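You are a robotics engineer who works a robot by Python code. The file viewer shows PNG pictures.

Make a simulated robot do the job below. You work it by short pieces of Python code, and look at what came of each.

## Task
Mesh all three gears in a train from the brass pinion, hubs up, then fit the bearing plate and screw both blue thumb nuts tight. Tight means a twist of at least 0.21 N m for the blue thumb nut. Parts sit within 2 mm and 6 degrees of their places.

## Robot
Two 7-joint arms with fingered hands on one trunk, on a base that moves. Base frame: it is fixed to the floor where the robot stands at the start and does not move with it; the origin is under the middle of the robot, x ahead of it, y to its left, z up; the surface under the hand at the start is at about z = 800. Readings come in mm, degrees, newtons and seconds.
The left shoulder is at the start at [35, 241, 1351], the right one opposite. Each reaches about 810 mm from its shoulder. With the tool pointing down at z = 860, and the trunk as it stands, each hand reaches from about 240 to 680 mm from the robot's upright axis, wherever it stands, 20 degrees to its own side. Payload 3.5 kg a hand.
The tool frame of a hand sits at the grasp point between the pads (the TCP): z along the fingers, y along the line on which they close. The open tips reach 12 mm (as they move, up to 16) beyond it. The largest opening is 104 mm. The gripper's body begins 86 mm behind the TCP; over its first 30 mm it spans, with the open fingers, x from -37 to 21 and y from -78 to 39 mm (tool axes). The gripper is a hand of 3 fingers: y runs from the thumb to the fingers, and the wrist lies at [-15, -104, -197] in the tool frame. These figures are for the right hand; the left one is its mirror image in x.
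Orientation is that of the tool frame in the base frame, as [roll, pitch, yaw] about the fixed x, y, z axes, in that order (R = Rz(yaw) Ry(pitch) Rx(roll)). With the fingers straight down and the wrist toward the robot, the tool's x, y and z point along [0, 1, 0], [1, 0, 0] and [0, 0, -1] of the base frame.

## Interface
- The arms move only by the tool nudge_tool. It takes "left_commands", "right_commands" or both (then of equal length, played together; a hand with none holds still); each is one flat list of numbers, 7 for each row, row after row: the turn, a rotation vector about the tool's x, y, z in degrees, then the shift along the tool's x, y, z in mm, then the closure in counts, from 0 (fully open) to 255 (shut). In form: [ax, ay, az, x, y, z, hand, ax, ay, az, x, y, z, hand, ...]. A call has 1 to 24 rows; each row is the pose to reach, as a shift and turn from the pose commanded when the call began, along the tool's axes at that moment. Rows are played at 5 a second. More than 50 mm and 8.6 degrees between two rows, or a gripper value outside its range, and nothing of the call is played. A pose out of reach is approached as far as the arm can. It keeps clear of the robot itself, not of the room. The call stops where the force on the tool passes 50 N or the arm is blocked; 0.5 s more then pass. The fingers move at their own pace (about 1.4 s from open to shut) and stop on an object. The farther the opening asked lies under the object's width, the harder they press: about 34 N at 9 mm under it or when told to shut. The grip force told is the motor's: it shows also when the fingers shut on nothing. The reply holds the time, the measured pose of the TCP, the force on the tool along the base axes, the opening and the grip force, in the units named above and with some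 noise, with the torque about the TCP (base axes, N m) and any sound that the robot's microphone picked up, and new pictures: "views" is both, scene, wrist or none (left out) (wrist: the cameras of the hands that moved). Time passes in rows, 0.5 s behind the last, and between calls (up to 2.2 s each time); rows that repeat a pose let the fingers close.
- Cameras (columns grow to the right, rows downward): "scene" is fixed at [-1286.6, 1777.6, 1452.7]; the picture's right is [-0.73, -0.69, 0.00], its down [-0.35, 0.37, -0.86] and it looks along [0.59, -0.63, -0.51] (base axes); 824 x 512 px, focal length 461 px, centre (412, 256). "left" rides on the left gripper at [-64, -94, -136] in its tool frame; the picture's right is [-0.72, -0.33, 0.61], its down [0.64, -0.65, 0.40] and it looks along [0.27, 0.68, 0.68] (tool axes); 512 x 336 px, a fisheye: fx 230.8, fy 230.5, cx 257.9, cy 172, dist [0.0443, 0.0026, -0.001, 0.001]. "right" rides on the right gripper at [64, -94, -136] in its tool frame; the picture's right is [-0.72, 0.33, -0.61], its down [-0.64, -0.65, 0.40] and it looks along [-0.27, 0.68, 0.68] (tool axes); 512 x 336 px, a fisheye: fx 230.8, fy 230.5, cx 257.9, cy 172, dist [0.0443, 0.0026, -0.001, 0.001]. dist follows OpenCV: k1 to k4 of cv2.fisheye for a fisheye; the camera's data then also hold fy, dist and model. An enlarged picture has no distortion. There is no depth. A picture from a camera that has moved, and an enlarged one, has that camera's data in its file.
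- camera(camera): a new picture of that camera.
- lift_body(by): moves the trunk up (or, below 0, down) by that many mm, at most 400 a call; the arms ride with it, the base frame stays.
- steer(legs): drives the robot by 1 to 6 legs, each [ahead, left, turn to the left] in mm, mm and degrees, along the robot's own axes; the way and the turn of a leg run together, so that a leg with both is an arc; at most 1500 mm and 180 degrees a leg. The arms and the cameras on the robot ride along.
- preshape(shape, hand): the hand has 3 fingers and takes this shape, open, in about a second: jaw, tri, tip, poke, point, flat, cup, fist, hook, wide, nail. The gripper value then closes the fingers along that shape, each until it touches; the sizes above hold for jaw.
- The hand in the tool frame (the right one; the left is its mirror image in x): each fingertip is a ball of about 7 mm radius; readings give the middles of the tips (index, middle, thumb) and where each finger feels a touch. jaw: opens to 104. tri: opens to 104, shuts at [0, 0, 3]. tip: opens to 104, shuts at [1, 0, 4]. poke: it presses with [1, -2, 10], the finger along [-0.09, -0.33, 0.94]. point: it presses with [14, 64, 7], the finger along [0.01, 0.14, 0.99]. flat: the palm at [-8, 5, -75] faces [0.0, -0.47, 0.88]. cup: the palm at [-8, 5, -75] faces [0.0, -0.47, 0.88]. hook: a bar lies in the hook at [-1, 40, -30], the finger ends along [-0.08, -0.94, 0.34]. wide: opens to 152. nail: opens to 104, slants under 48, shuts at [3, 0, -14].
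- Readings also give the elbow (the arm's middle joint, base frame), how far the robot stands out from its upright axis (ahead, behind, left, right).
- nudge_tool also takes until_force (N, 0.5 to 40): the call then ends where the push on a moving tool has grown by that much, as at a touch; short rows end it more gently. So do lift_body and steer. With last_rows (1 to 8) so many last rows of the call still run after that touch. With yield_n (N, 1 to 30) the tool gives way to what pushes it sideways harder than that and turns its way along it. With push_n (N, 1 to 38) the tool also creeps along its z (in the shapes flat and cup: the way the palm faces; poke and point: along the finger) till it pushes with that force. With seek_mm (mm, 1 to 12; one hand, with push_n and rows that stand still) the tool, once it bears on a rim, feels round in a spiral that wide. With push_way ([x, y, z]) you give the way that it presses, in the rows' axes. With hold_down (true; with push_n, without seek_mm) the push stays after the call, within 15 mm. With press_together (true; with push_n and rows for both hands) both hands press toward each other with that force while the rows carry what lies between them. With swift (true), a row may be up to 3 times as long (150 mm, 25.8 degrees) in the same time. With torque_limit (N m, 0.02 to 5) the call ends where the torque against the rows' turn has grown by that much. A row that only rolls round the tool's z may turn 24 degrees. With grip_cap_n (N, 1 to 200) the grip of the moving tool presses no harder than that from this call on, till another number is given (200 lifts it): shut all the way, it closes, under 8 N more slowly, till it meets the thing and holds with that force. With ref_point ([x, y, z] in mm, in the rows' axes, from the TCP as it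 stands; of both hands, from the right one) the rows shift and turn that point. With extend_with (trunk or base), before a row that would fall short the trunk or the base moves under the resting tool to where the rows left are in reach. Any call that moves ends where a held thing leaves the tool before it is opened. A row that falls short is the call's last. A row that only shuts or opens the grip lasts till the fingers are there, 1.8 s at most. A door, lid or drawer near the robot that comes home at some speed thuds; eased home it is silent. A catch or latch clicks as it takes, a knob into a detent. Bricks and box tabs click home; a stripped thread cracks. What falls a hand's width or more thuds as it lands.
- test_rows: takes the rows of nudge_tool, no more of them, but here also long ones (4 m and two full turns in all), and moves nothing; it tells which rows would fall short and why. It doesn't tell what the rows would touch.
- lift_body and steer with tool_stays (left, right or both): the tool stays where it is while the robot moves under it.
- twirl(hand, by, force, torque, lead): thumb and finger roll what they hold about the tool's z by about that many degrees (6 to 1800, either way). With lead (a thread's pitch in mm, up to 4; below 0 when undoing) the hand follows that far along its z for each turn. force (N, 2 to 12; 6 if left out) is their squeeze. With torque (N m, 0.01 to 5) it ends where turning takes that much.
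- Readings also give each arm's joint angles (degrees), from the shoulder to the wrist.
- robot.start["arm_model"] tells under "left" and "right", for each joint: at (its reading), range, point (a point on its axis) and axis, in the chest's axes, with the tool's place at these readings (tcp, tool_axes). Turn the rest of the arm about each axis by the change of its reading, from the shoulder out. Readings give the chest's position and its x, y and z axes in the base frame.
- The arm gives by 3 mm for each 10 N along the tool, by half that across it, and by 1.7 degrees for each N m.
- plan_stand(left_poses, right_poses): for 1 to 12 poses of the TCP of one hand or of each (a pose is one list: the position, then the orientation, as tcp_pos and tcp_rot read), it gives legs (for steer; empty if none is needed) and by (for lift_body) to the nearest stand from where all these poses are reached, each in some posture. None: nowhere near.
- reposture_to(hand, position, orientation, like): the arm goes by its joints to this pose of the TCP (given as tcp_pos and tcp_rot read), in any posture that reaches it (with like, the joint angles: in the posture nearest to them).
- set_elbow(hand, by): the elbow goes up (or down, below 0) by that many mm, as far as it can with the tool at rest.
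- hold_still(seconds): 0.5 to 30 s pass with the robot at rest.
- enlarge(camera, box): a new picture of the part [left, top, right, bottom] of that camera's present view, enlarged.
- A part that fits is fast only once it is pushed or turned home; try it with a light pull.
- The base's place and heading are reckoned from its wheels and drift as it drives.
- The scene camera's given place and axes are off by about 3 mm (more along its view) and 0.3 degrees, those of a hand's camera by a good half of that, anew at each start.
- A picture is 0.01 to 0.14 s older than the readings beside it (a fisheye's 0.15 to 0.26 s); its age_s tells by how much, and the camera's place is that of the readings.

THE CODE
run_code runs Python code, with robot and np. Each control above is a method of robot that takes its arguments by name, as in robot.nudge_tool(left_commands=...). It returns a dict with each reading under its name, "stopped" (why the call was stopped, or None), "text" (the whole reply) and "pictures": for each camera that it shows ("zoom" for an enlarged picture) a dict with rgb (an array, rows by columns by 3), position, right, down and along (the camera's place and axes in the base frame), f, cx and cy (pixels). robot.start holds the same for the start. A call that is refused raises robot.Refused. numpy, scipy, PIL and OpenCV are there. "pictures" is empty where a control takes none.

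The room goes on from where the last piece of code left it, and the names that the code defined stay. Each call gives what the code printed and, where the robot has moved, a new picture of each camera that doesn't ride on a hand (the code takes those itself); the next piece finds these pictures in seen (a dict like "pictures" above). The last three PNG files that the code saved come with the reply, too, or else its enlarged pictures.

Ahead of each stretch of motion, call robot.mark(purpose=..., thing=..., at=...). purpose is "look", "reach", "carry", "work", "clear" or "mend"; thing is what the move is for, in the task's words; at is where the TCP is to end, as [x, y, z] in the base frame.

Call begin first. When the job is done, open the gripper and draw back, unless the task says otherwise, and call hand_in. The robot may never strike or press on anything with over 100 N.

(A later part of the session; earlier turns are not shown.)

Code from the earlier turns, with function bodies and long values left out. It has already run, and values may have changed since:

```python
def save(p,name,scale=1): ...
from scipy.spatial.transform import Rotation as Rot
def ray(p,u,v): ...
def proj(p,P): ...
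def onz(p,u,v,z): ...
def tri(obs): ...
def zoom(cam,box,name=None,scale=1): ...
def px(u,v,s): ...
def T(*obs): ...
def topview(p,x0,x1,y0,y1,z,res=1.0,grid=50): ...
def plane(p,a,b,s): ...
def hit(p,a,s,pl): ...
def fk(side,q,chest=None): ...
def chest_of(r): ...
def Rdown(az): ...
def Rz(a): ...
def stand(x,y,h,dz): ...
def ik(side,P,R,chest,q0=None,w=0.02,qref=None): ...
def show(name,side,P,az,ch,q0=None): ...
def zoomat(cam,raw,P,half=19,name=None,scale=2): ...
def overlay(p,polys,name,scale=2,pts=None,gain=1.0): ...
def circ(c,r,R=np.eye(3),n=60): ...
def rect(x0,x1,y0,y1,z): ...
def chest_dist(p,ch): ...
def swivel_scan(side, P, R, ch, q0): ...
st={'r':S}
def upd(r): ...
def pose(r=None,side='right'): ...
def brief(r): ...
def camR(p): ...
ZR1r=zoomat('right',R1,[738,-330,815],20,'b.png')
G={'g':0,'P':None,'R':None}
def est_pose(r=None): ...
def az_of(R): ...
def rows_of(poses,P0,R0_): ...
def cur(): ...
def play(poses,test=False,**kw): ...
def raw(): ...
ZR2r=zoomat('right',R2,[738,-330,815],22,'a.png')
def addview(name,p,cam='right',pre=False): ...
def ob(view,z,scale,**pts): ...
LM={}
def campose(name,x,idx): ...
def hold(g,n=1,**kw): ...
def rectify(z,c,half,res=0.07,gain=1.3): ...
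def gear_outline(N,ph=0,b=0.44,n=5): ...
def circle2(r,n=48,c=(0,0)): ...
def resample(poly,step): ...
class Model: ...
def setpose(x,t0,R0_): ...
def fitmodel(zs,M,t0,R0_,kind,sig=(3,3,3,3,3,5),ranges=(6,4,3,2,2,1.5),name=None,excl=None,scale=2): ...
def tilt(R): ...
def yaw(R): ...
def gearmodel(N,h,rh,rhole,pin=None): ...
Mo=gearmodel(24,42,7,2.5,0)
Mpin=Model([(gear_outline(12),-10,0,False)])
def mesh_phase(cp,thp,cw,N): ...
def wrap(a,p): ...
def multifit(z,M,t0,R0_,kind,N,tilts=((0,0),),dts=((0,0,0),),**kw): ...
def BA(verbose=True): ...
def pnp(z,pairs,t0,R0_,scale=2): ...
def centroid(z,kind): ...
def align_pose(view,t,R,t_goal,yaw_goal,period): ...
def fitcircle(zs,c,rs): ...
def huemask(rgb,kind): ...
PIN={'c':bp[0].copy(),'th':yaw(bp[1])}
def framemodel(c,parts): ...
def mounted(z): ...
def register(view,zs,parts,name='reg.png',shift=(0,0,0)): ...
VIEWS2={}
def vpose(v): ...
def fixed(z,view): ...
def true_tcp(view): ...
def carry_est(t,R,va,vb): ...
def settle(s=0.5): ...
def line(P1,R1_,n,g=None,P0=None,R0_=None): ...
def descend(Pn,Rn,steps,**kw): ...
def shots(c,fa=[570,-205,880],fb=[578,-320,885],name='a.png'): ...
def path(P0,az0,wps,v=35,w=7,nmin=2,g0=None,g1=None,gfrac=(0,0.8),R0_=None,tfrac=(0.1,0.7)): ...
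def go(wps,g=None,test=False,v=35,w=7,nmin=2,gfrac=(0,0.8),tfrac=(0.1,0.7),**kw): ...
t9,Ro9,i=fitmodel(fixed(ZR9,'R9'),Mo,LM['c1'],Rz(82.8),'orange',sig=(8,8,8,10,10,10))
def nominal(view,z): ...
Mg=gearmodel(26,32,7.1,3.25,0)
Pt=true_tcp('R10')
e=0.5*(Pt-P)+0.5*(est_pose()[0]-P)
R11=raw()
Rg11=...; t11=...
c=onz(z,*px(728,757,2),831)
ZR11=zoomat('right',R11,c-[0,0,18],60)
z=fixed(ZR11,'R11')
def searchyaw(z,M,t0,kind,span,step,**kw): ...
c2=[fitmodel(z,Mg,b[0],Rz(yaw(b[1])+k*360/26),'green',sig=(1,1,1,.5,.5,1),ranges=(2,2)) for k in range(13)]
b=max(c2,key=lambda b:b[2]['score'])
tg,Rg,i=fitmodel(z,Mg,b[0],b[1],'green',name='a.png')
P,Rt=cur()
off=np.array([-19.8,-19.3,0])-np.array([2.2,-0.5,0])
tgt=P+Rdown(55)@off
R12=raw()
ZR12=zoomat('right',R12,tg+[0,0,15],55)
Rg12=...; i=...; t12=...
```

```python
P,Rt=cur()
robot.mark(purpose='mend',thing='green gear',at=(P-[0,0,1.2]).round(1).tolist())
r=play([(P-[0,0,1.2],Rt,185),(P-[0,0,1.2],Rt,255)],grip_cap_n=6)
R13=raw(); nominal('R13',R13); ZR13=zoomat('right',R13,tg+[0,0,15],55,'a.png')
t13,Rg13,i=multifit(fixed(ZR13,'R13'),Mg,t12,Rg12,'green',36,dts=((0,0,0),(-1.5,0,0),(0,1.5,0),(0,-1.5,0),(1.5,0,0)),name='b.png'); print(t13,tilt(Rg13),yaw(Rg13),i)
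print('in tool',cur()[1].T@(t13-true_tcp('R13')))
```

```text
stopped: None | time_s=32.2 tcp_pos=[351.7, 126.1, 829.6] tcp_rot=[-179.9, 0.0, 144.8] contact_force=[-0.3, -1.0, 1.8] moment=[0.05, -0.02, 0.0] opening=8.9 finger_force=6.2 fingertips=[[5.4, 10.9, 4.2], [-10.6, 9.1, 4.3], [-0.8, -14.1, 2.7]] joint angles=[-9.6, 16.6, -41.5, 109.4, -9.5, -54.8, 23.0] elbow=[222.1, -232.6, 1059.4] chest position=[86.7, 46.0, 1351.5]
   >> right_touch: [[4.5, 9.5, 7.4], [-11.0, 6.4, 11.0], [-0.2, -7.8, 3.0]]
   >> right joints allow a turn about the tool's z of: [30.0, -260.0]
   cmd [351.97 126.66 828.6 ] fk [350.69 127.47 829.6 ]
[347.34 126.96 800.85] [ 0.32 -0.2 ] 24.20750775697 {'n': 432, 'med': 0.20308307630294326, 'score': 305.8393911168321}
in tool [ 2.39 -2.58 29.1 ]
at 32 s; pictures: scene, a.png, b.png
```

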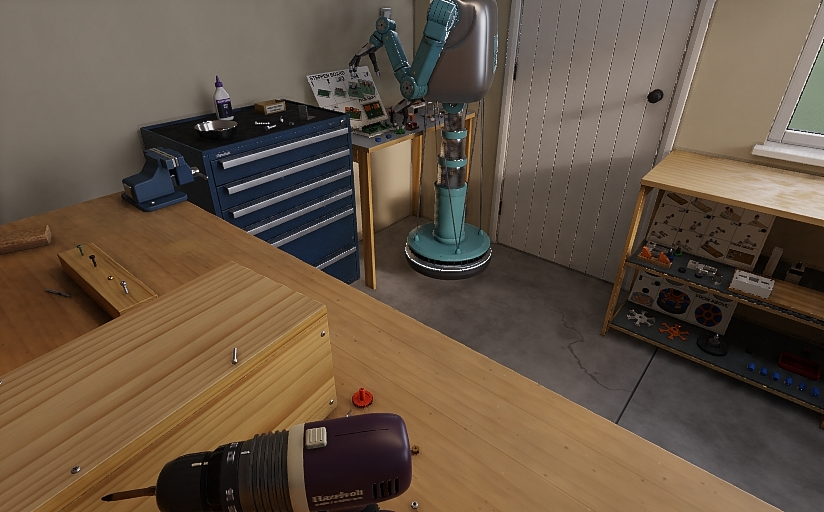

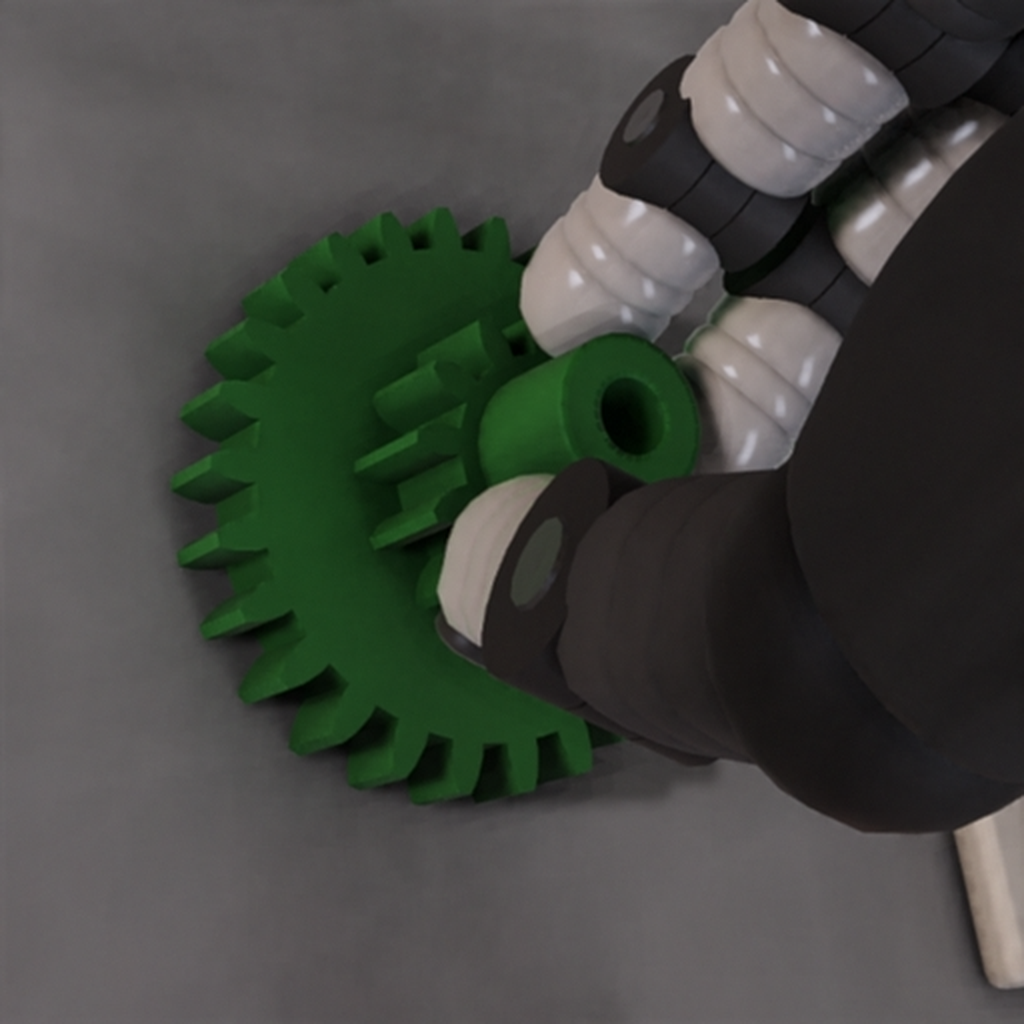

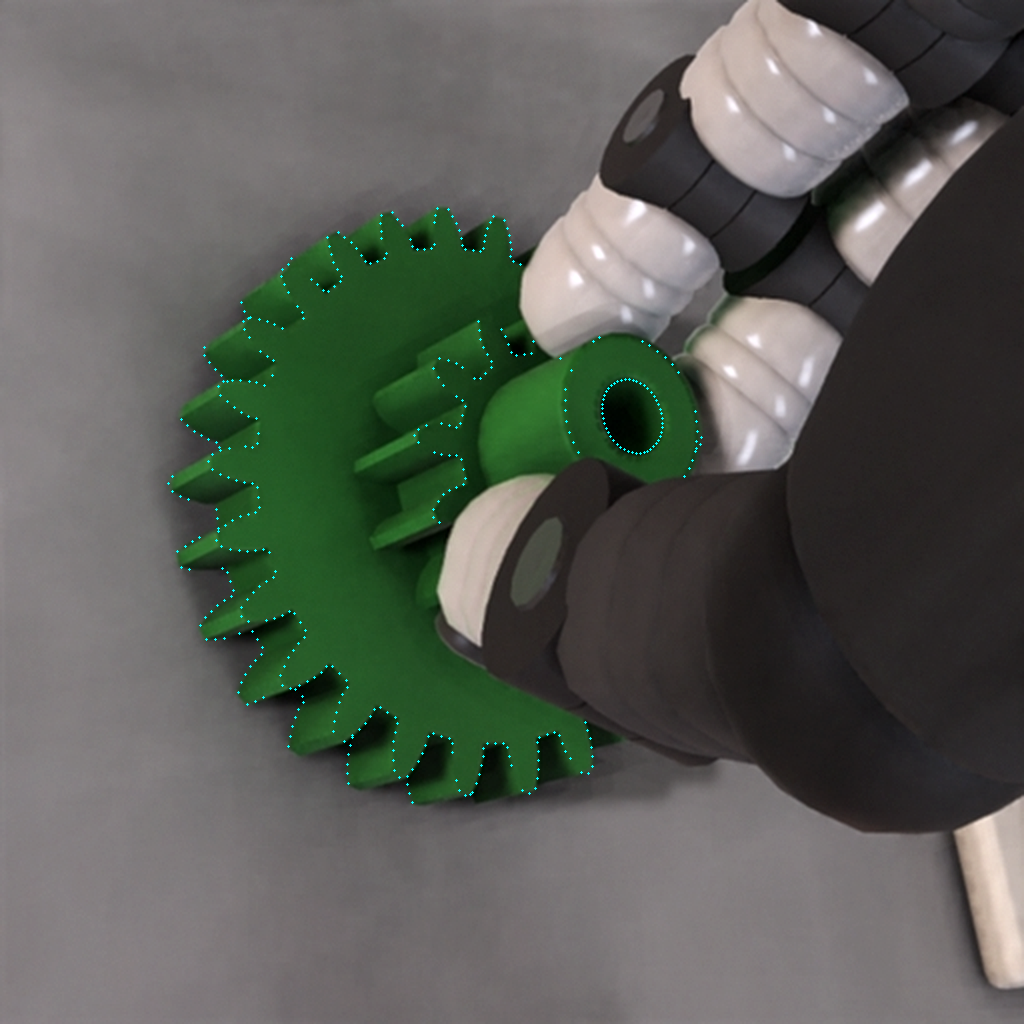

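```python
P,Rt=cur(); off=Rt.T@(t13-true_tcp('R13'))
phg=mesh_phase(LM['s1'],yaw(Ro9),LM['s2'],26); az=55+(phg-yaw(Rg13)); az=2+wrap(az-2,360/26); print(phg,az)
tgt=np.r_[LM['s2'][:2],LM['s2'][2]+8]-Rdown(az)@off; print(tgt)
robot.mark(purpose='carry',thing='green gear',at=tgt.round(1).tolist())
r=go([[P[0]+2,P[1]-2,855,55],[425,5,925,38],[530,-215,952,8],[tgt[0]-4,tgt[1]+6,tgt[2]+5,az],[*tgt,az]],v=36)
R14,ZR14,ZR14f,ZR14g=shots(tgt-[0,0,18],fa=[575,-205,880],fb=[580,-335,885],name='b.png')
register('R14',[ZR14f,ZR14g],['pin','postA','postB','studA','studB','c3','s3'],name='c.png')
te,Re=carry_est(t13,Rg13,'R13','R14'); print(te,tilt(Re),yaw(Re))
t14,Rg14,i=multifit(fixed(ZR14,'R14'),Mg,te,Re,'green',36,dts=((0,0,0),(-1.5,0,0),(0,1.5,0),(0,-1.5,0),(1.5,0,0)),name='a.png'); print(t14,tilt(Rg14),yaw(Rg14),i,'s2',LM['s2'])
```

```text
4.633181939094875 7.7333664898171826
[ 576.01 -281.9   936.61]
rows 18
stopped: None | time_s=36.1 tcp_pos=[576.1, -283.0, 939.5] tcp_rot=[179.8, 0.1, 97.4] contact_force=[0.0, 0.2, 0.1] moment=[-0.01, 0.03, 0.0] opening=7.5 finger_force=6.4 fingertips=[[5.9, 10.2, 3.9], [-11.3, 7.9, 2.7], [-0.1, -12.3, 3.2]] joint angles=[-48.2, 49.5, 29.9, 113.7, 35.8, -43.6, 32.8] elbow=[229.9, -420.8, 1214.1] chest position=[86.9, 46.1, 1351.6]
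   >> right_touch: [[2.5, 7.1, 3.9], [-7.6, 3.7, 2.5], [-1.1, -6.8, 2.7]]
   >> right joints allow a turn about the tool's z of: [240.0, -20.0]
   cmd [ 576.01 -281.9   936.61] fk [ 575.67 -282.01  938.43]
view R14 shift [-2.63 -0.33  0.11] rot [ 0.19 -0.41 -0.1 ] {'n': 481, 'med': 0.24414886692708523, 'score': 373.07127765726216}
[ 571.02 -280.12  909.9 ] [-0.66 -0.62] -23.143164676158193
[ 571.76 -281.51  909.83] [1.7  1.12] -21.48626140576295 {'n': 347, 'med': 0.22008749330883848, 'score': 263.0275545479453} s2 [ 573.13 -279.89  899.51]
at 36 s; pictures: scene, b.png, a.png
```

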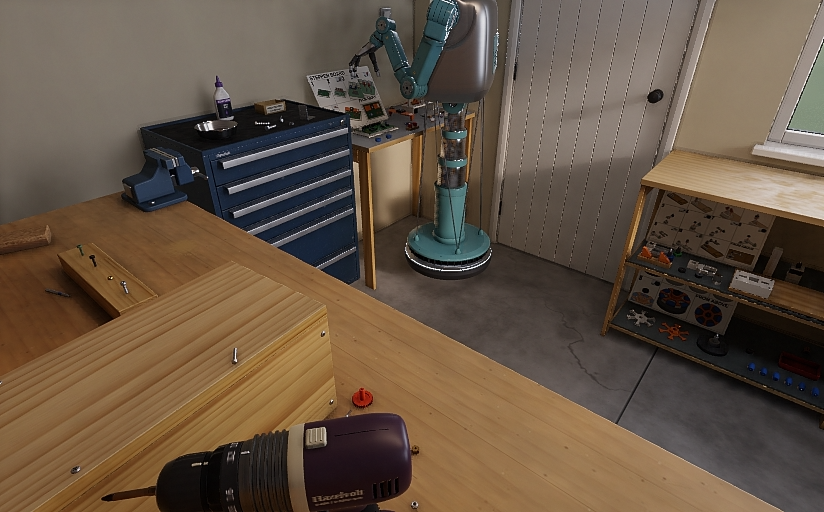

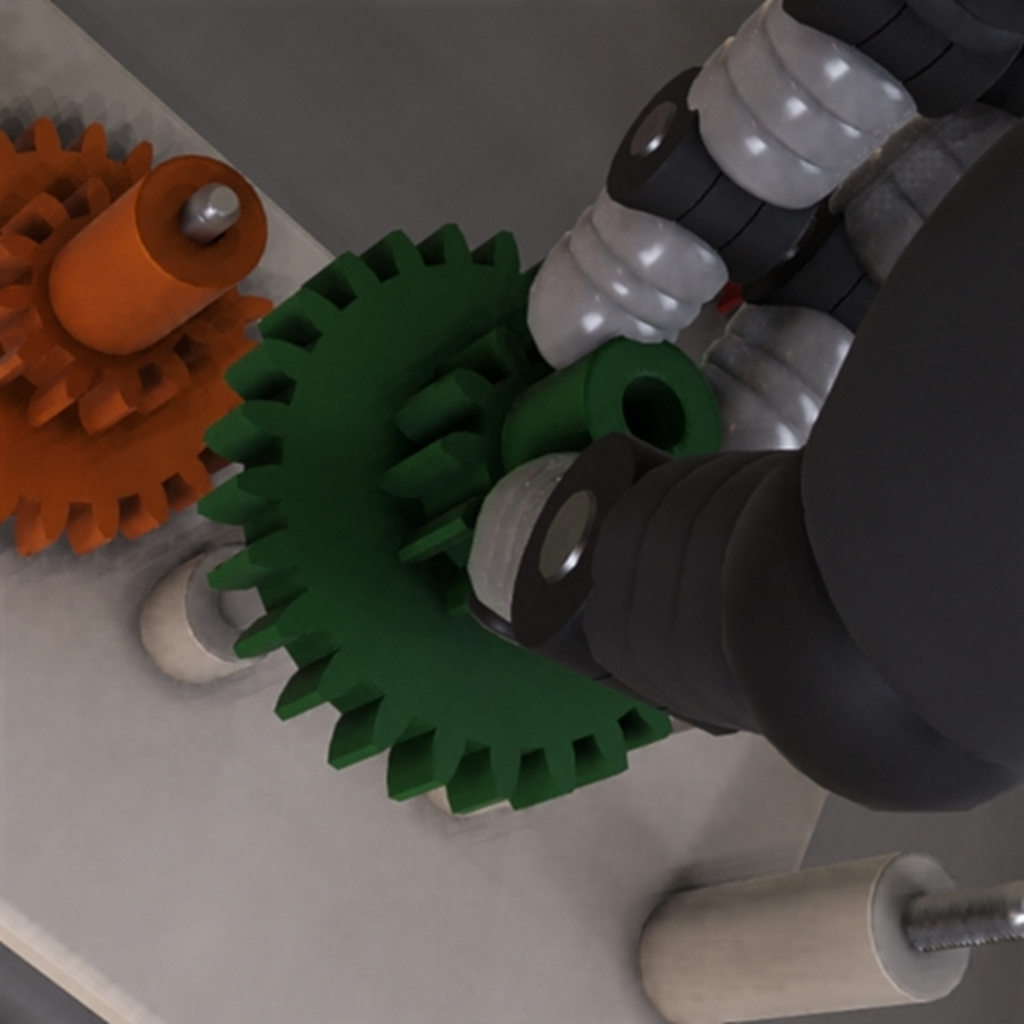

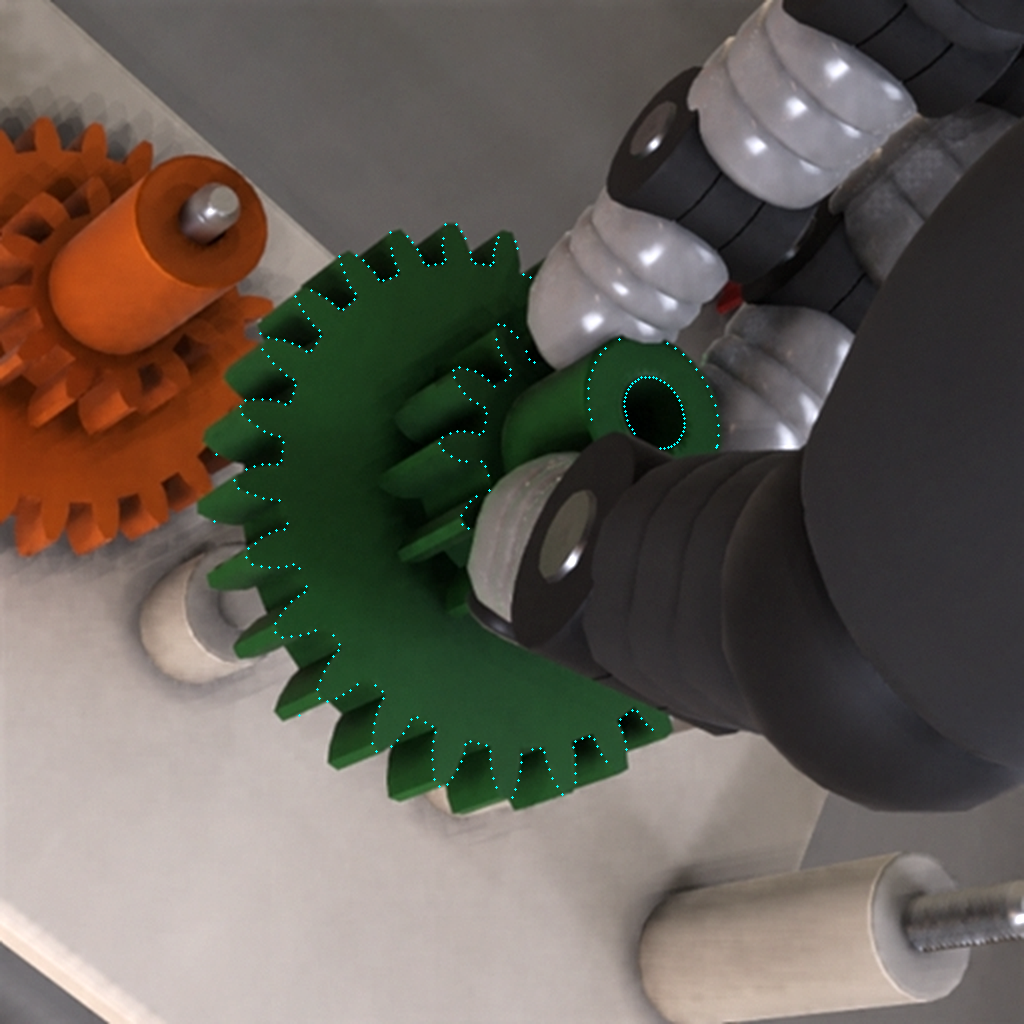

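```python
print(st['r']['stands out'])
robot.mark(purpose='carry',thing='green gear',at=tgt.round(1).tolist())
r=upd(robot.set_elbow(hand='right',by=-130)); brief(r)
R15,ZR15,ZR15f,ZR15g=shots(tgt-[0,0,18],fa=[575,-205,880],fb=[580,-335,885],name=None)
register('R15',[ZR15f,ZR15g],['pin','postA','postB','studA','studB','c3','s3'],name='c.png')
te,Re=carry_est(t14,Rg14,'R14','R15'); print(te,tilt(Re),yaw(Re))
t15,Rg15,i=multifit(fixed(ZR15,'R15'),Mg,te,Re,'green',72,dts=((0,0,0),(-1,0,0),(0,1,0),(0,-1,0),(1,0,0)),name='a.png'); print(t15,tilt(Rg15),yaw(Rg15),i,'s2',LM['s2'])
ZR15o=zoomat('right',R15,[585,-244,870],50)
to,Ro,i=fitmodel(fixed(ZR15o,'R15'),Mo,LM['c1'],Ro9,'orange',sig=(8,8,8,10,10,10),name='b.png'); print(to,tilt(Ro),yaw(Ro),i, 'c1',LM['c1'])
```

```text
[475.0, 240.0, 298.0, 564.0]
stopped: None | time_s=37.4 tcp_pos=[575.6, -281.7, 938.5] tcp_rot=[179.8, 0.0, 97.5] contact_force=[-0.3, 0.2, -0.4] moment=[-0.04, 0.01, -0.01] opening=7.5 finger_force=6.2 fingertips=[[5.9, 10.2, 3.9], [-11.3, 7.9, 2.7], [-0.1, -12.3, 3.2]] joint angles=[-23.2, 20.3, 41.9, 113.9, 35.5, -66.7, -4.9] elbow=[195.3, -310.6, 1093.9] chest position=[87.0, 46.5, 1351.0]
   >> right_touch: [[4.3, 7.0, 5.1], [-7.4, 3.3, 3.2], [-1.2, -6.3, 2.9]]
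view R15 shift [-2.45 -1.59 -0.5 ] rot [ 0.25 -0.45 -0.07] {'n': 477, 'med': 0.24396199268043703, 'score': 363.36148320335855}
[ 572.63 -282.13  908.5 ] [1.66 1.01] -21.42486227491579
[ 572.86 -282.3   908.62] [1.55 1.  ] -21.671284033856434 {'n': 355, 'med': 0.23723005195473193, 'score': 267.6088083058208} s2 [ 573.13 -279.89  899.51]
[ 586.03 -244.09  851.15] [ 0.2  -0.25] 80.66733798819348 {'n': 568, 'med': 0.21359348431068256, 'score': 432.22162583584714} c1 [ 585.42 -243.87  852.02]
at 37 s; pictures: scene, a.png, b.png
```

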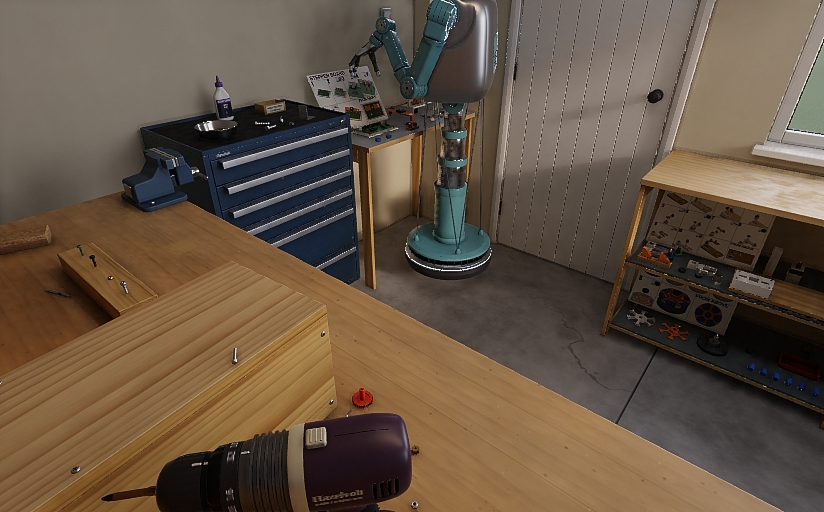

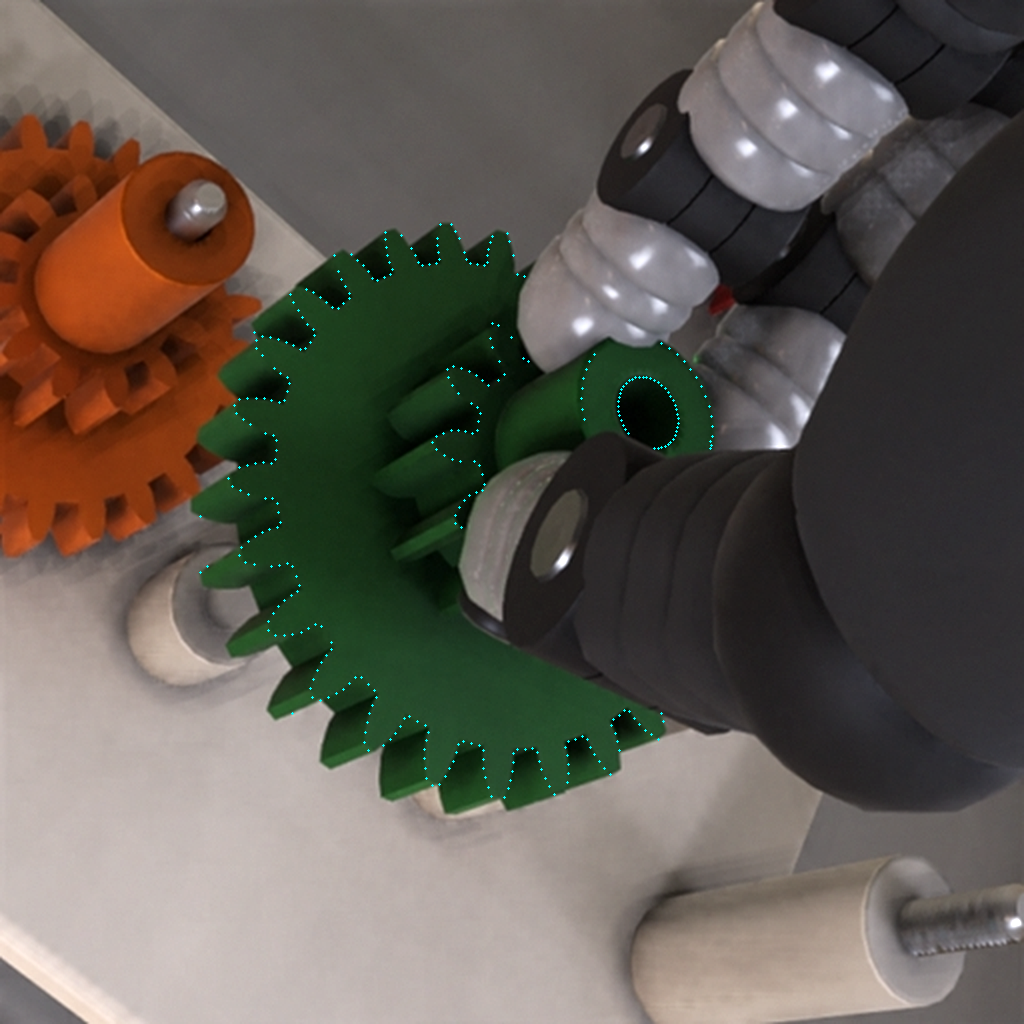

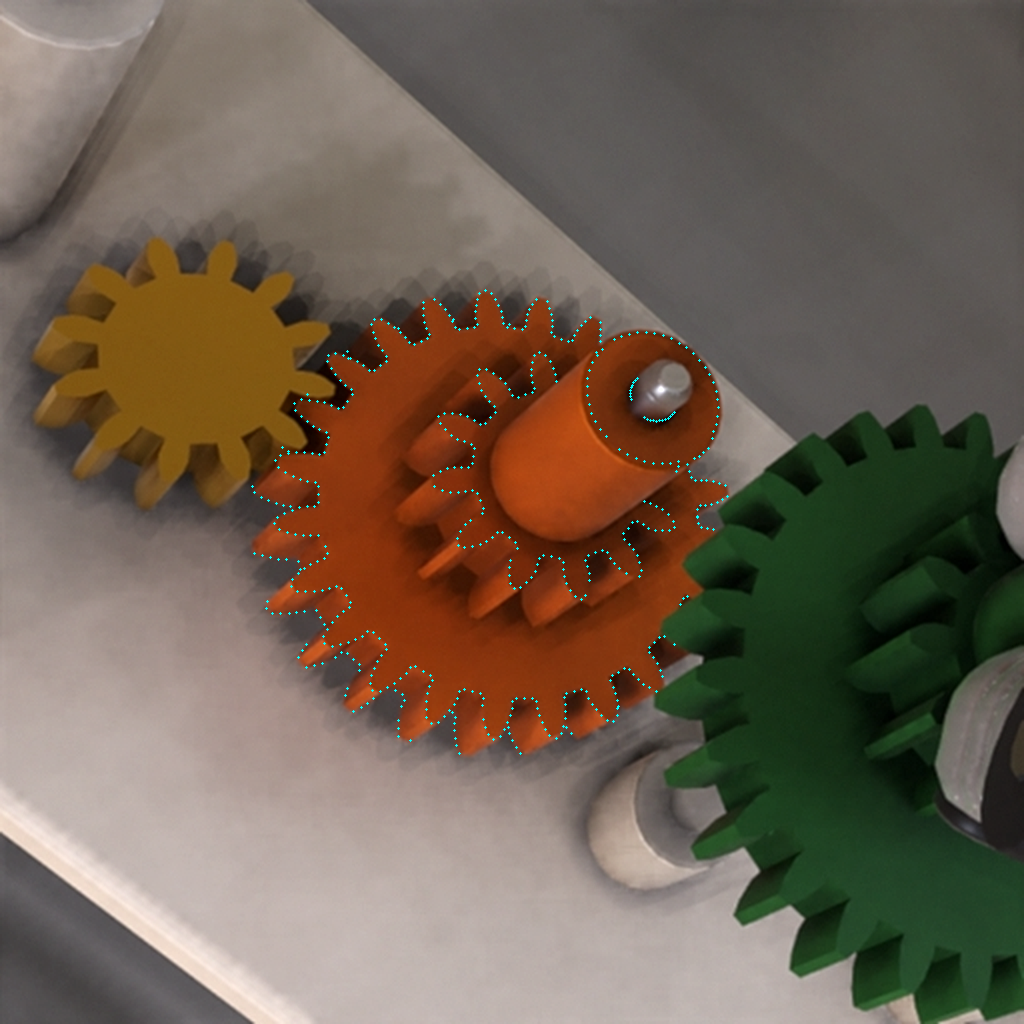

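```python
G['P'],G['R']=None,None
phg=mesh_phase(LM['s1'],yaw(Ro),LM['s2'],26)
Pn,Rn=align_pose('R15',t15,Rg15,np.r_[LM['s2'][:2]+[0.4,-0.3],t15[2]],phg,360/26)
h=t15[2]+0.5-LM['c2'][2]; print(h)
robot.mark(purpose='carry',thing='green gear',at=(Pn-[0,0,h]).round(1).tolist())
ps=line(Pn-[0,0,5],Rn,3); r=play(ps+ps[-1:])
R16,ZR16,ZR16f,ZR16g=shots(Pn-[0,0,22],fa=[575,-205,880],fb=[580,-335,885],name=None)
register('R16',[ZR16f,ZR16g],['pin','postA','postB','studA','studB','c3','s3'],name='c.png',shift=(-2,-1,0))
te,Re=carry_est(t15,Rg15,'R15','R16'); print(te,tilt(Re),yaw(Re))
t16,Rg16,i=multifit(fixed(ZR16,'R16'),Mg,te,Re,'green',72,dts=((0,0,0),(-1,0,0),(0,1,0),(0,-1,0),(1,0,0))); print(t16,tilt(Rg16),yaw(Rg16),i,'s2',LM['s2'],wrap(yaw(Rg16)-phg,360/26))
```

```text
turn [ 0.98 -1.56 -1.41] shift [0.67 2.11 0.  ] true-cmd [-2.68 -2.95 -1.58]
47.231566221864
stopped: None | time_s=38.4 tcp_pos=[575.5, -280.4, 934.0] tcp_rot=[178.2, -0.6, 96.3] contact_force=[-0.9, -0.1, -0.3] moment=[0.0, -0.01, 0.0] opening=7.5 finger_force=6.0 fingertips=[[5.9, 10.2, 3.9], [-11.0, 6.7, 2.9], [-0.1, -12.3, 3.2]] joint angles=[-23.5, 18.5, 41.9, 113.7, 34.7, -64.1, -4.7] elbow=[189.6, -304.5, 1088.0] chest position=[86.9, 46.1, 1351.1]
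   >> right_touch: [[4.1, 6.8, 4.4], [-6.5, 3.9, 2.9], [-0.3, -5.8, 2.7]]
   >> right joints allow a turn about the tool's z of: [240.0, -200.0]
   cmd [ 575.36 -279.54  933.51] fk [ 574.65 -279.85  932.79]
view R16 shift [-2.6   0.79 -1.84] rot [-0.45 -1.16  0.62] {'n': 299, 'med': 0.32827201995460364, 'score': 162.99623761096262}
[ 571.32 -279.33  904.37] [-0.56  0.89] -22.219310718382648
[ 571.42 -279.31  904.28] [-0.48  1.25] -24.082744822243097 {'n': 343, 'med': 0.2397840817052366, 'score': 262.81277758017154} s2 [ 573.13 -279.89  899.51] -1.0110303097039584
at 38 s; pictures: scene
```

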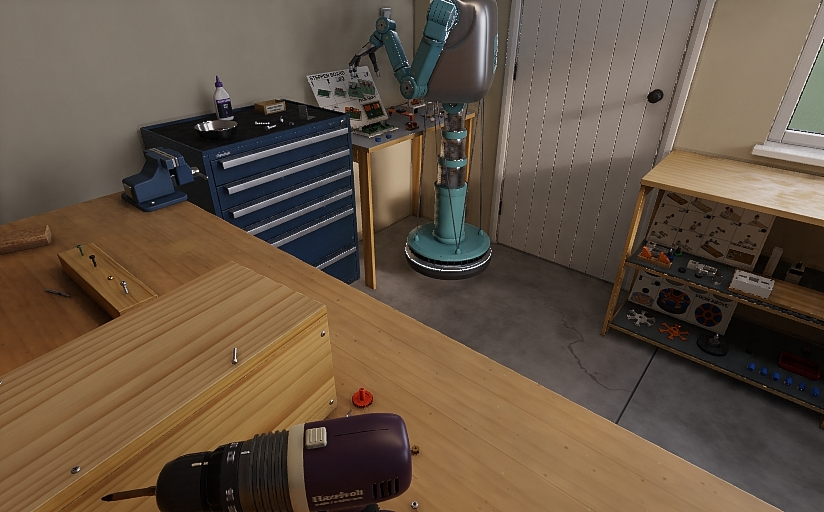

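```python
bp2=fitmodel([fixed(ZR15f,'R15')],Mpin,PIN['c'],Rz(PIN['th']),'brass',sig=(.5,.5,.5,.1,.1,5),ranges=(3,2,1.5)); print(bp2[0],yaw(bp2[1]),bp2[2],PIN); PIN['th']=yaw(bp2[1])
def register(view,zs,parts,name='reg.png',shift=(0,0,0),rs=0.05):
    c,Rc=mounted(zs[0]); c=c+np.array(shift); VIEWS2[view]=dict(pose=(c,Rc)); M=framemodel(c,parts); zf=[fixed(z,view) for z in zs]
    cands=[fitmodel(zf,M,c+np.array(d),np.eye(3),'frame',sig=(3,3,3,.02,.02,.02),ranges=(8,6,4,3,2)) for d in [(0,0,0),(1.5,0,0),(-1.5,0,0),(0,1.5,0),(0,-1.5,0),(1.5,1.5,0),(1.5,-1.5,0),(0,0,1.5),(0,0,-1.5)]]
    b=max(cands,key=lambda b:b[2]['score'])
    b=fitmodel(zf,M,b[0],b[1],'frame',sig=(5,5,5,rs,rs,rs),ranges=(3,2,1.5,1.5),name=name,scale=1 if len(zs)>2 else 2)
    t,R=b[0],b[1]; c2=R.T@(c-t)+c; VIEWS2[view]['pose']=(c2,R.T@Rc)
    print('view',view,'shift',c2-c+np.array(shift),'rot',np.degrees(Rot.from_matrix(R.T).as_rotvec()),b[2])
for v,zs in [('R15',[ZR15f,ZR15g]),('R16',[ZR16f,ZR16g])]: register(v,zs,['pin','postA','postB','studA','studB'],name='c.png')
t15,Rg15,i=multifit(fixed(ZR15,'R15'),Mg,t15,Rg15,'green',72,dts=((0,0,0),(-1,0,0),(0,1,0),(0,-1,0),(1,0,0))); print(t15,tilt(Rg15),yaw(Rg15),i)
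te,Re=carry_est(t15,Rg15,'R15','R16'); print(te,tilt(Re),yaw(Re))
t16,Rg16,i=multifit(fixed(ZR16,'R16'),Mg,te,Re,'green',72,dts=((0,0,0),(-1,0,0),(0,1,0),(0,-1,0),(1,0,0)),name='a.png'); print(t16,tilt(Rg16),yaw(Rg16),i,'s2',LM['s2'],wrap(yaw(Rg16)-phg,360/26))
```

```text
[ 572.64 -210.15  860.79] 3.266060555625232 {'n': 190, 'med': 0.01974726753315189, 'score': 171.09901647023582} {'c': array([ 572.54, -210.17,  860.97]), 'th': np.float64(3.138714223185357)}
view R15 shift [-1.76 -0.5  -0.49] rot [ 0.02 -0.29 -0.21] {'n': 474, 'med': 0.24728191617242093, 'score': 358.39896721866114}
view R16 shift [ 0.27 -0.88 -0.86] rot [ 0.01 -0.48 -0.25] {'n': 469, 'med': 0.24802772351800179, 'score': 364.3378336128259}
[ 572.95 -282.09  908.54] [1.72 1.23] -21.82296403042271 {'n': 354, 'med': 0.23662191617681383, 'score': 266.4965052864558}
[ 573.54 -280.29  903.71] [0.12 0.43] -23.09592278577941
[ 573.64 -280.28  903.61] [0.22 0.78] -24.956702846892554 {'n': 343, 'med': 0.2385999986222824, 'score': 262.9736539571852} s2 [ 573.13 -279.89  899.51] -1.884988334353416
at 38 s; pictures: a.png
```

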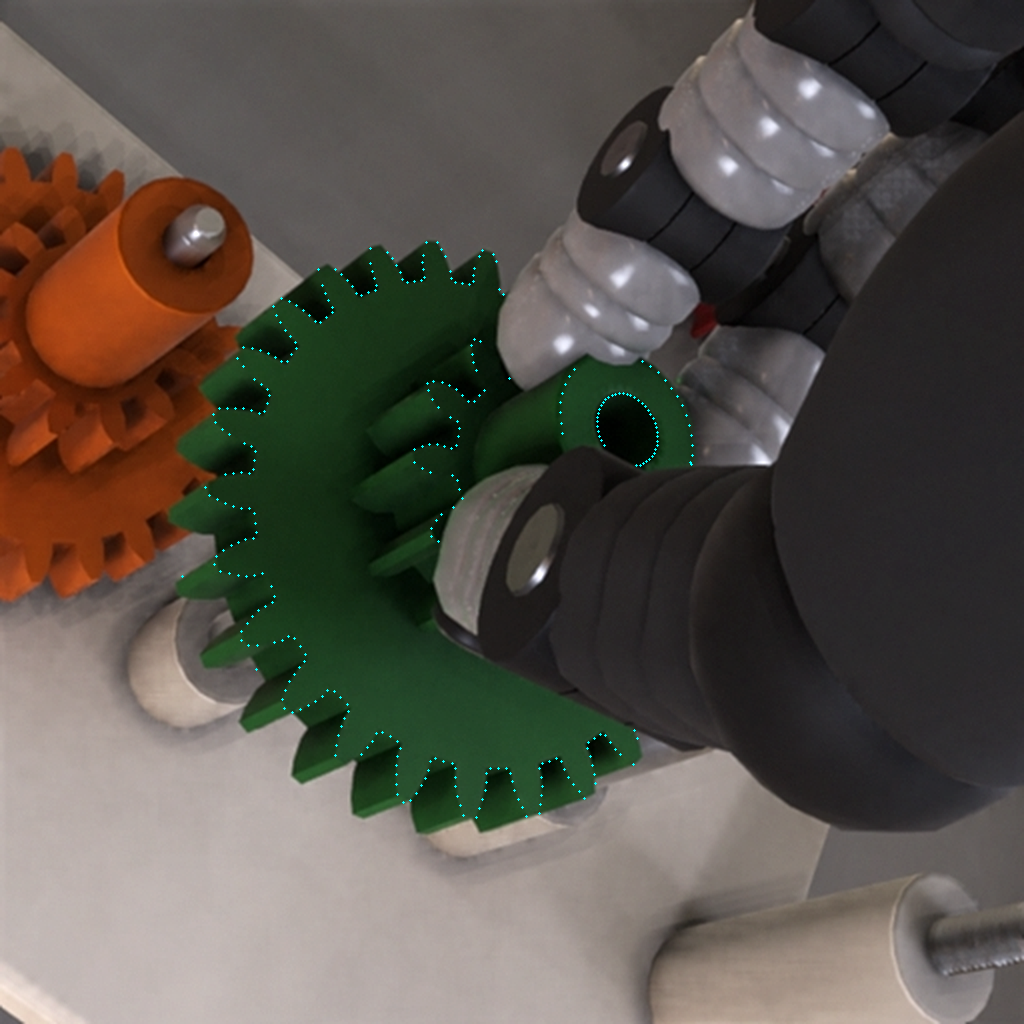

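```python
Pn,Rn=align_pose('R16',t16,Rg16,np.r_[LM['s2'][:2]+[0.4,-0.3],t16[2]],phg+0.3,360/26)
steps=[1.5,1.5,1.5,1.5,2,3,4.5,5,4.5,3,2,1.5,1.2,1.2,1.5,2,2,1.5,0.8,0.3]; print(sum(steps))
robot.mark(purpose='carry',thing='green gear',at=(Pn-[0,0,sum(steps)]).round(1).tolist())
r=descend(Pn,Rn,steps,until_force=2.5)
R17,ZR17,ZR17f,ZR17g=shots(cur()[0]-[0,0,18],fa=[575,-205,880],fb=[580,-335,885],name='b.png')
register('R17',[ZR17f,ZR17g],['pin','postA','postB','studA','studB'],name='c.png')
te,Re=carry_est(t16,Rg16,'R16','R17'); print(te,tilt(Re),yaw(Re))
t17,Rg17,i=multifit(fixed(ZR17,'R17'),Mg,te,Re,'green',72,dts=((0,0,0),(-1,0,0),(0,1,0),(0,-1,0),(1,0,0))); print(t17,tilt(Rg17),yaw(Rg17),i,'c2',LM['c2'],wrap(yaw(Rg17)-phg,360/26))
```

```text
turn [ 0.78 -0.2   2.19] shift [-0.1   0.09  0.  ] true-cmd [-2.31 -1.84 -1.63]
42.0
stopped: None | time_s=42.6 tcp_pos=[576.5, -280.6, 892.2] tcp_rot=[177.9, -1.5, 98.7] contact_force=[0.5, 0.7, 0.3] moment=[0.03, 0.01, 0.03] opening=8.2 finger_force=5.6 fingertips=[[5.9, 10.2, 3.9], [-11.0, 6.7, 2.9], [-0.1, -12.3, 3.2]] joint angles=[-23.4, 18.0, 39.6, 105.7, 37.9, -56.2, -10.9] elbow=[189.2, -300.0, 1088.4] chest position=[86.9, 46.1, 1351.0]
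   >> right_touch: [[4.4, 6.4, 4.3], [-7.2, 3.2, 2.4], [-1.3, -5.7, 2.5]]
   >> right joints allow a turn about the tool's z of: [50.0, -190.0]
   cmd [ 575.21 -279.86  891.49] fk [ 575.26 -280.57  892.18]
view R17 shift [-1.89  0.24 -2.37] rot [-0.03 -0.3  -0.07] {'n': 489, 'med': 0.24783189310060386, 'score': 373.2141008250363}
[ 573.67 -279.93  862.03] [ 0.11 -0.24] -22.588234097574386
[ 573.76 -280.33  861.77] [ 0.21 -0.32] -21.081489732148675 {'n': 316, 'med': 0.21408435287529548, 'score': 244.61358295104347} c2 [ 573.13 -279.91  861.88] 1.990224780390463
at 43 s; pictures: scene, b.png
```

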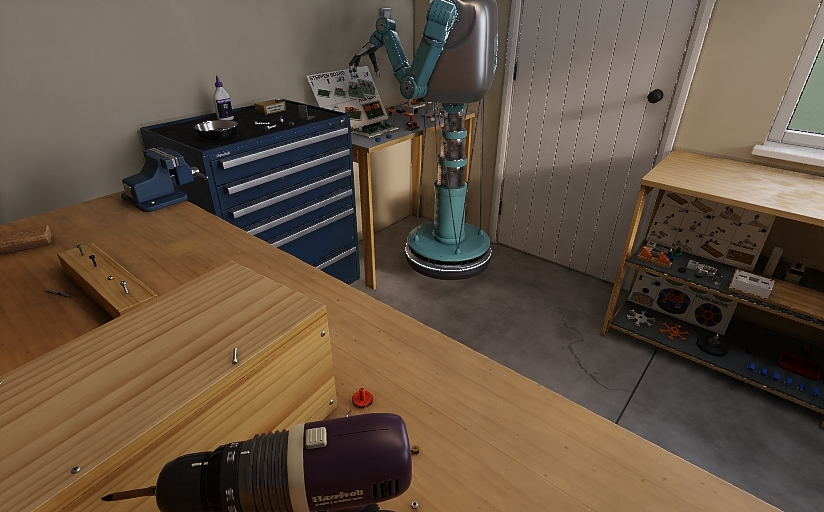

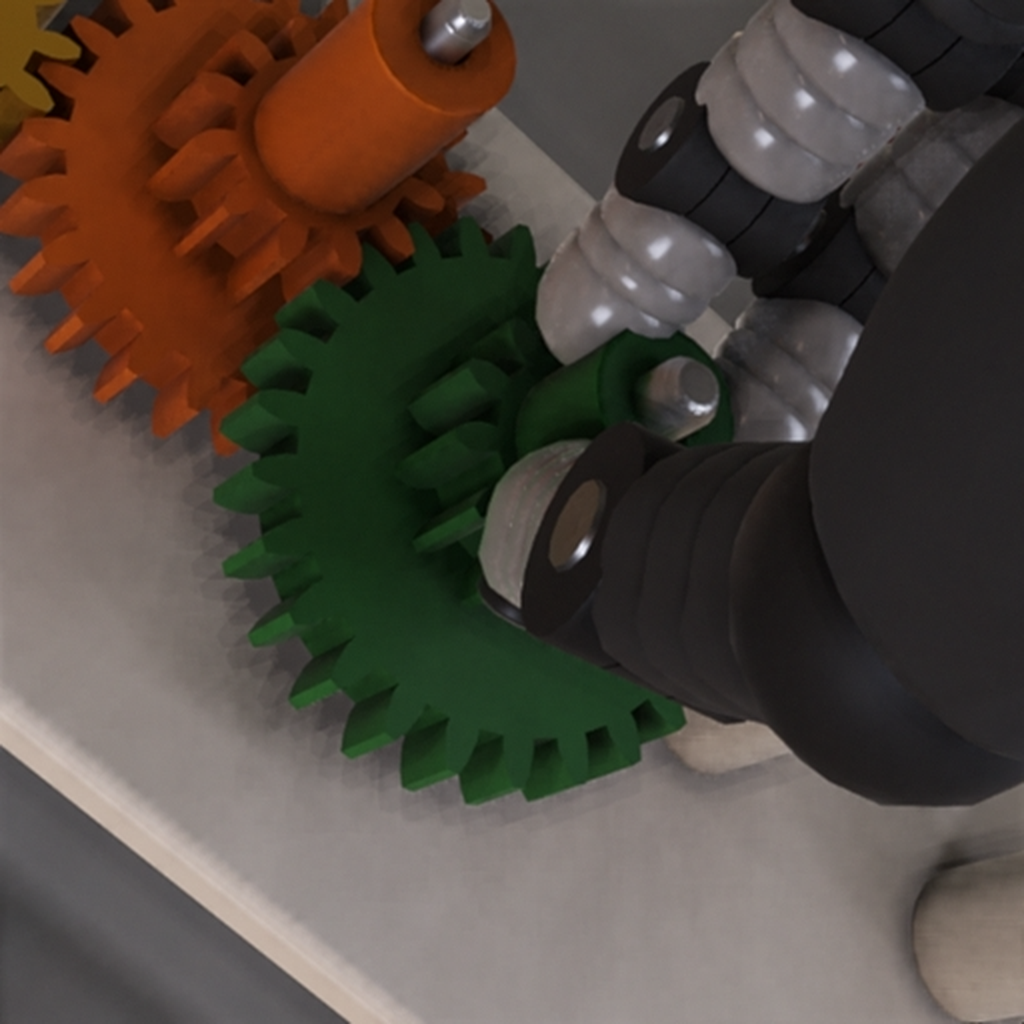

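```python
def jac(q,ch):
    p,R,_=fk('right',q,ch); J=np.zeros((6,7))
    for i in range(7):
        d=np.array(q,float); d[i]+=0.01; p2,R2,_=fk('right',d,ch)
        J[:3,i]=(p2-p)/0.01; J[3:,i]=np.degrees(Rot.from_matrix(R2@R.T).as_rotvec())/0.01
    return p,R,J
def simulate(q,poses,ch,W=np.ones(7),show_=True):
    q=np.array(q,float); out=[]
    for P_,R_,_ in poses:
        for _ in range(5):
            p,R,J=jac(q,ch); e=np.r_[P_-p,np.degrees(Rot.from_matrix(R_@R.T).as_rotvec())]
            q=q+0.6*W*(np.linalg.pinv(J*W)@e)
        out.append((q.copy(),fk('right',q,ch)[2][3]))
    return out
ch=chest_of(st['r'])
ps=path(np.array([352,127,829.]),55,[[354,125,855,55],[425,5,925,38],[530,-215,952,8],[572,-276,942,7.7],[576,-282,937,7.7]],36)
o=simulate([-9.6,16.6,-41.5,109.4,-9.5,-54.8,23.0],ps,ch); print(np.round(o[-1][0]),o[-1][1],'real: -48 49 30 114 36 -44 33')
for q,el in o[::2]: print(np.round(q),np.round(el),round(chest_dist(el,ch)))
ps=path(np.array([732,-114,837.]),4,[[731,-114,865,4],[690,-150,940,4],[630,-208,964,5.5],[589,-240,956,5.5]],32)
o=simulate([16.3,21.6,5.6,67.6,9.5,-49.0,16.9],ps,ch); print(np.round(o[-1][0]),o[-1][1],'real: -23 27 33 118 29 -69 12')
ps=path(np.array([587,-239,929.]),-2,[[545,-150,942,8],[420,70,915,42],[345,154,863,55]],40)
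o=simulate([-21.7,15.7,28.7,119.1,8.4,-61.7,15.3],ps,ch); print(np.round(o[-1][0]),o[-1][1],'real: -8 12 -42 113 -11 -63 21')
zs=[fixed(ZR2r,'R2'),fixed(ZR1r,'R1')]
for N in (26,27,28):
    b=searchyaw(zs,Model([(gear_outline(N),0,8,True)]),np.r_[LM['red'][:2],800],'red',14,3); print(N,b[0],yaw(b[1]),b[2])
```

```text
[-49.  50.  30. 113.  36. -43.  33.] [ 232.57 -425.15 1216.59] real: -48 49 30 114 36 -44 33
[ -9.  17. -41. 113.  -8. -57.  22.] [ 224. -235. 1059.] 138
[-11.  21. -38. 123.  -6. -65.  23.] [ 230. -254. 1065.] 157
[-16.  28. -28. 132.  -2. -68.  27.] [ 232. -299. 1085.] 197
[-23.  35. -16. 137.   3. -67.  33.] [ 231. -339. 1111.] 231
[-32.  38.  -3. 138.   7. -66.  39.] [ 219. -369. 1137.] 251
[-39.  40.  11. 136.  12. -63.  43.] [ 207. -390. 1161.] 264
[-45.  43.  23. 130.  21. -57.  42.] [ 206. -408. 1186.] 278
[-49.  48.  30. 119.  32. -48.  36.] [ 222. -422. 1210.] 299
[-49.  50.  30. 114.  36. -43.  33.] [ 232. -425. 1217.] 307
[-23.  27.  33. 118.  29. -69.  12.] [ 218.56 -328.76 1103.15] real: -23 27 33 118 29 -69 12
[-16.   1. -31. 113. -11. -60.   4.] [ 153.3  -180.15 1056.49] real: -8 12 -42 113 -11 -63 21
26 [ 737.56 -336.29  800.68] 8.66692631401132 {'n': 611, 'med': 0.3294897887742418, 'score': 366.5571828753064}
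27 [ 738.13 -336.95  799.74] -0.22181903376152587 {'n': 975, 'med': 0.24007232875906614, 'score': 836.1996494912131}
28 [ 738.36 -338.37  800.02] 3.0733301364889125 {'n': 723, 'med': 0.2533643323162693, 'score': 517.5398942672027}
at 43 s; pictures: none, as the robot has not moved
```

```python
b=searchyaw(zs,Model([(gear_outline(27),0,8,True)]),np.r_[LM['red'][:2],800],'red',14,3)
for h,rh,ro in [(22,9,3.75),(22,9.5,3.75),(22,10,3.75),(22,9.5,4.0),(22,9.5,4.25)]:
    Mr=gearmodel(27,h,rh,ro); t,R,i=fitmodel(zs,Mr,b[0],b[1],'red',name='a.png'); print(h,rh,ro,t,tilt(R),yaw(R),i)
def plan(wps,g=None,v=35,w=7,nmin=2,gfrac=(0,0.8),tfrac=(0.1,0.7),start=None,q=None,ch=None,every=2):
    P0,R0_=start or cur(); a0=az_of(R0_)
    a0+=360*np.round((wps[0][3]-a0)/360) if abs(wps[0][3]-a0)>185 else 0
    ps=path(P0,a0,wps,v,w,nmin,g1=g,gfrac=gfrac,R0_=R0_,tfrac=tfrac); ch=ch or chest_of(st['r'])
    o=simulate(st['r']['right_joint angles'] if q is None else q,ps,ch); print('rows',len(ps))
    for k,((qq,el),p) in enumerate(zip(o,ps)):
        if k%every==0 or k==len(o)-1: print('  ',np.round(p[0]),round(az_of(p[1])),np.round(qq),'elbow',np.round(el),'chest',round(chest_dist(el,ch)))
    return ps,o[-1][0]
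P,Rt=cur(); tr,Rr=t,R
hov=np.r_[LM['red'][:2]+Rdown(-5)[:2,0]*-2+[-8,0],855]
wp=[[P[0],P[1],P[2]+26,8.5],[615,-290,938,5],[690,-322,905,-2],[*hov,-5]]
ps,_=plan(wp,g=172,v=30)
```

```text
22 9 3.75 [ 738.14 -336.97  799.73] [ 0.07 -0.27] -0.22251390608052424 {'n': 1173, 'med': 0.2479860010992457, 'score': 881.0802530084115}
22 9.5 3.75 [ 738.1 -336.9  799.8] [ 0.06 -0.32] -0.22187066596359017 {'n': 1289, 'med': 0.24441977507489457, 'score': 990.8979980320174}
22 10 3.75 [ 738.19 -337.03  799.65] [ 0.1  -0.35] -0.20817177012315377 {'n': 1263, 'med': 0.25023942437015456, 'score': 936.0319271964681}
22 9.5 4.0 [ 738.07 -336.86  799.84] [ 0.07 -0.33] -0.2297704459504891 {'n': 1327, 'med': 0.24752800926096416, 'score': 1068.249919404953}
22 9.5 4.25 [ 738.07 -336.86  799.85] [ 0.09 -0.37] -0.22437654172037333 {'n': 1334, 'med': 0.2450894695462934, 'score': 1114.2438177740266}
rows 11
   [ 575. -280.  905.] 8 [-24.  18.  40. 108.  38. -58. -10.] elbow [ 188. -303. 1089.] chest 178
   [ 606. -287.  937.] 6 [-19.  23.  41. 108.  36. -65.  -4.] elbow [ 221. -310. 1091.] chest 201
   [ 657. -307.  926.] 1 [ -9.  28.  38.  95.  32. -63.  -2.] elbow [ 273. -305. 1093.] chest 222
   [ 701. -327.  895.] -3 [  0.  31.  34.  77.  29. -57.  -4.] elbow [ 319. -294. 1100.] chest 236
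   [ 725. -337.  863.] -5 [  8.  33.  31.  62.  29. -49.  -7.] elbow [ 351. -283. 1108.] chest 241
   [ 730. -339.  855.] -5 [ 10.  33.  30.  58.  29. -47.  -9.] elbow [ 359. -280. 1111.] chest 243
at 43 s; pictures: none, as the robot has not moved
```

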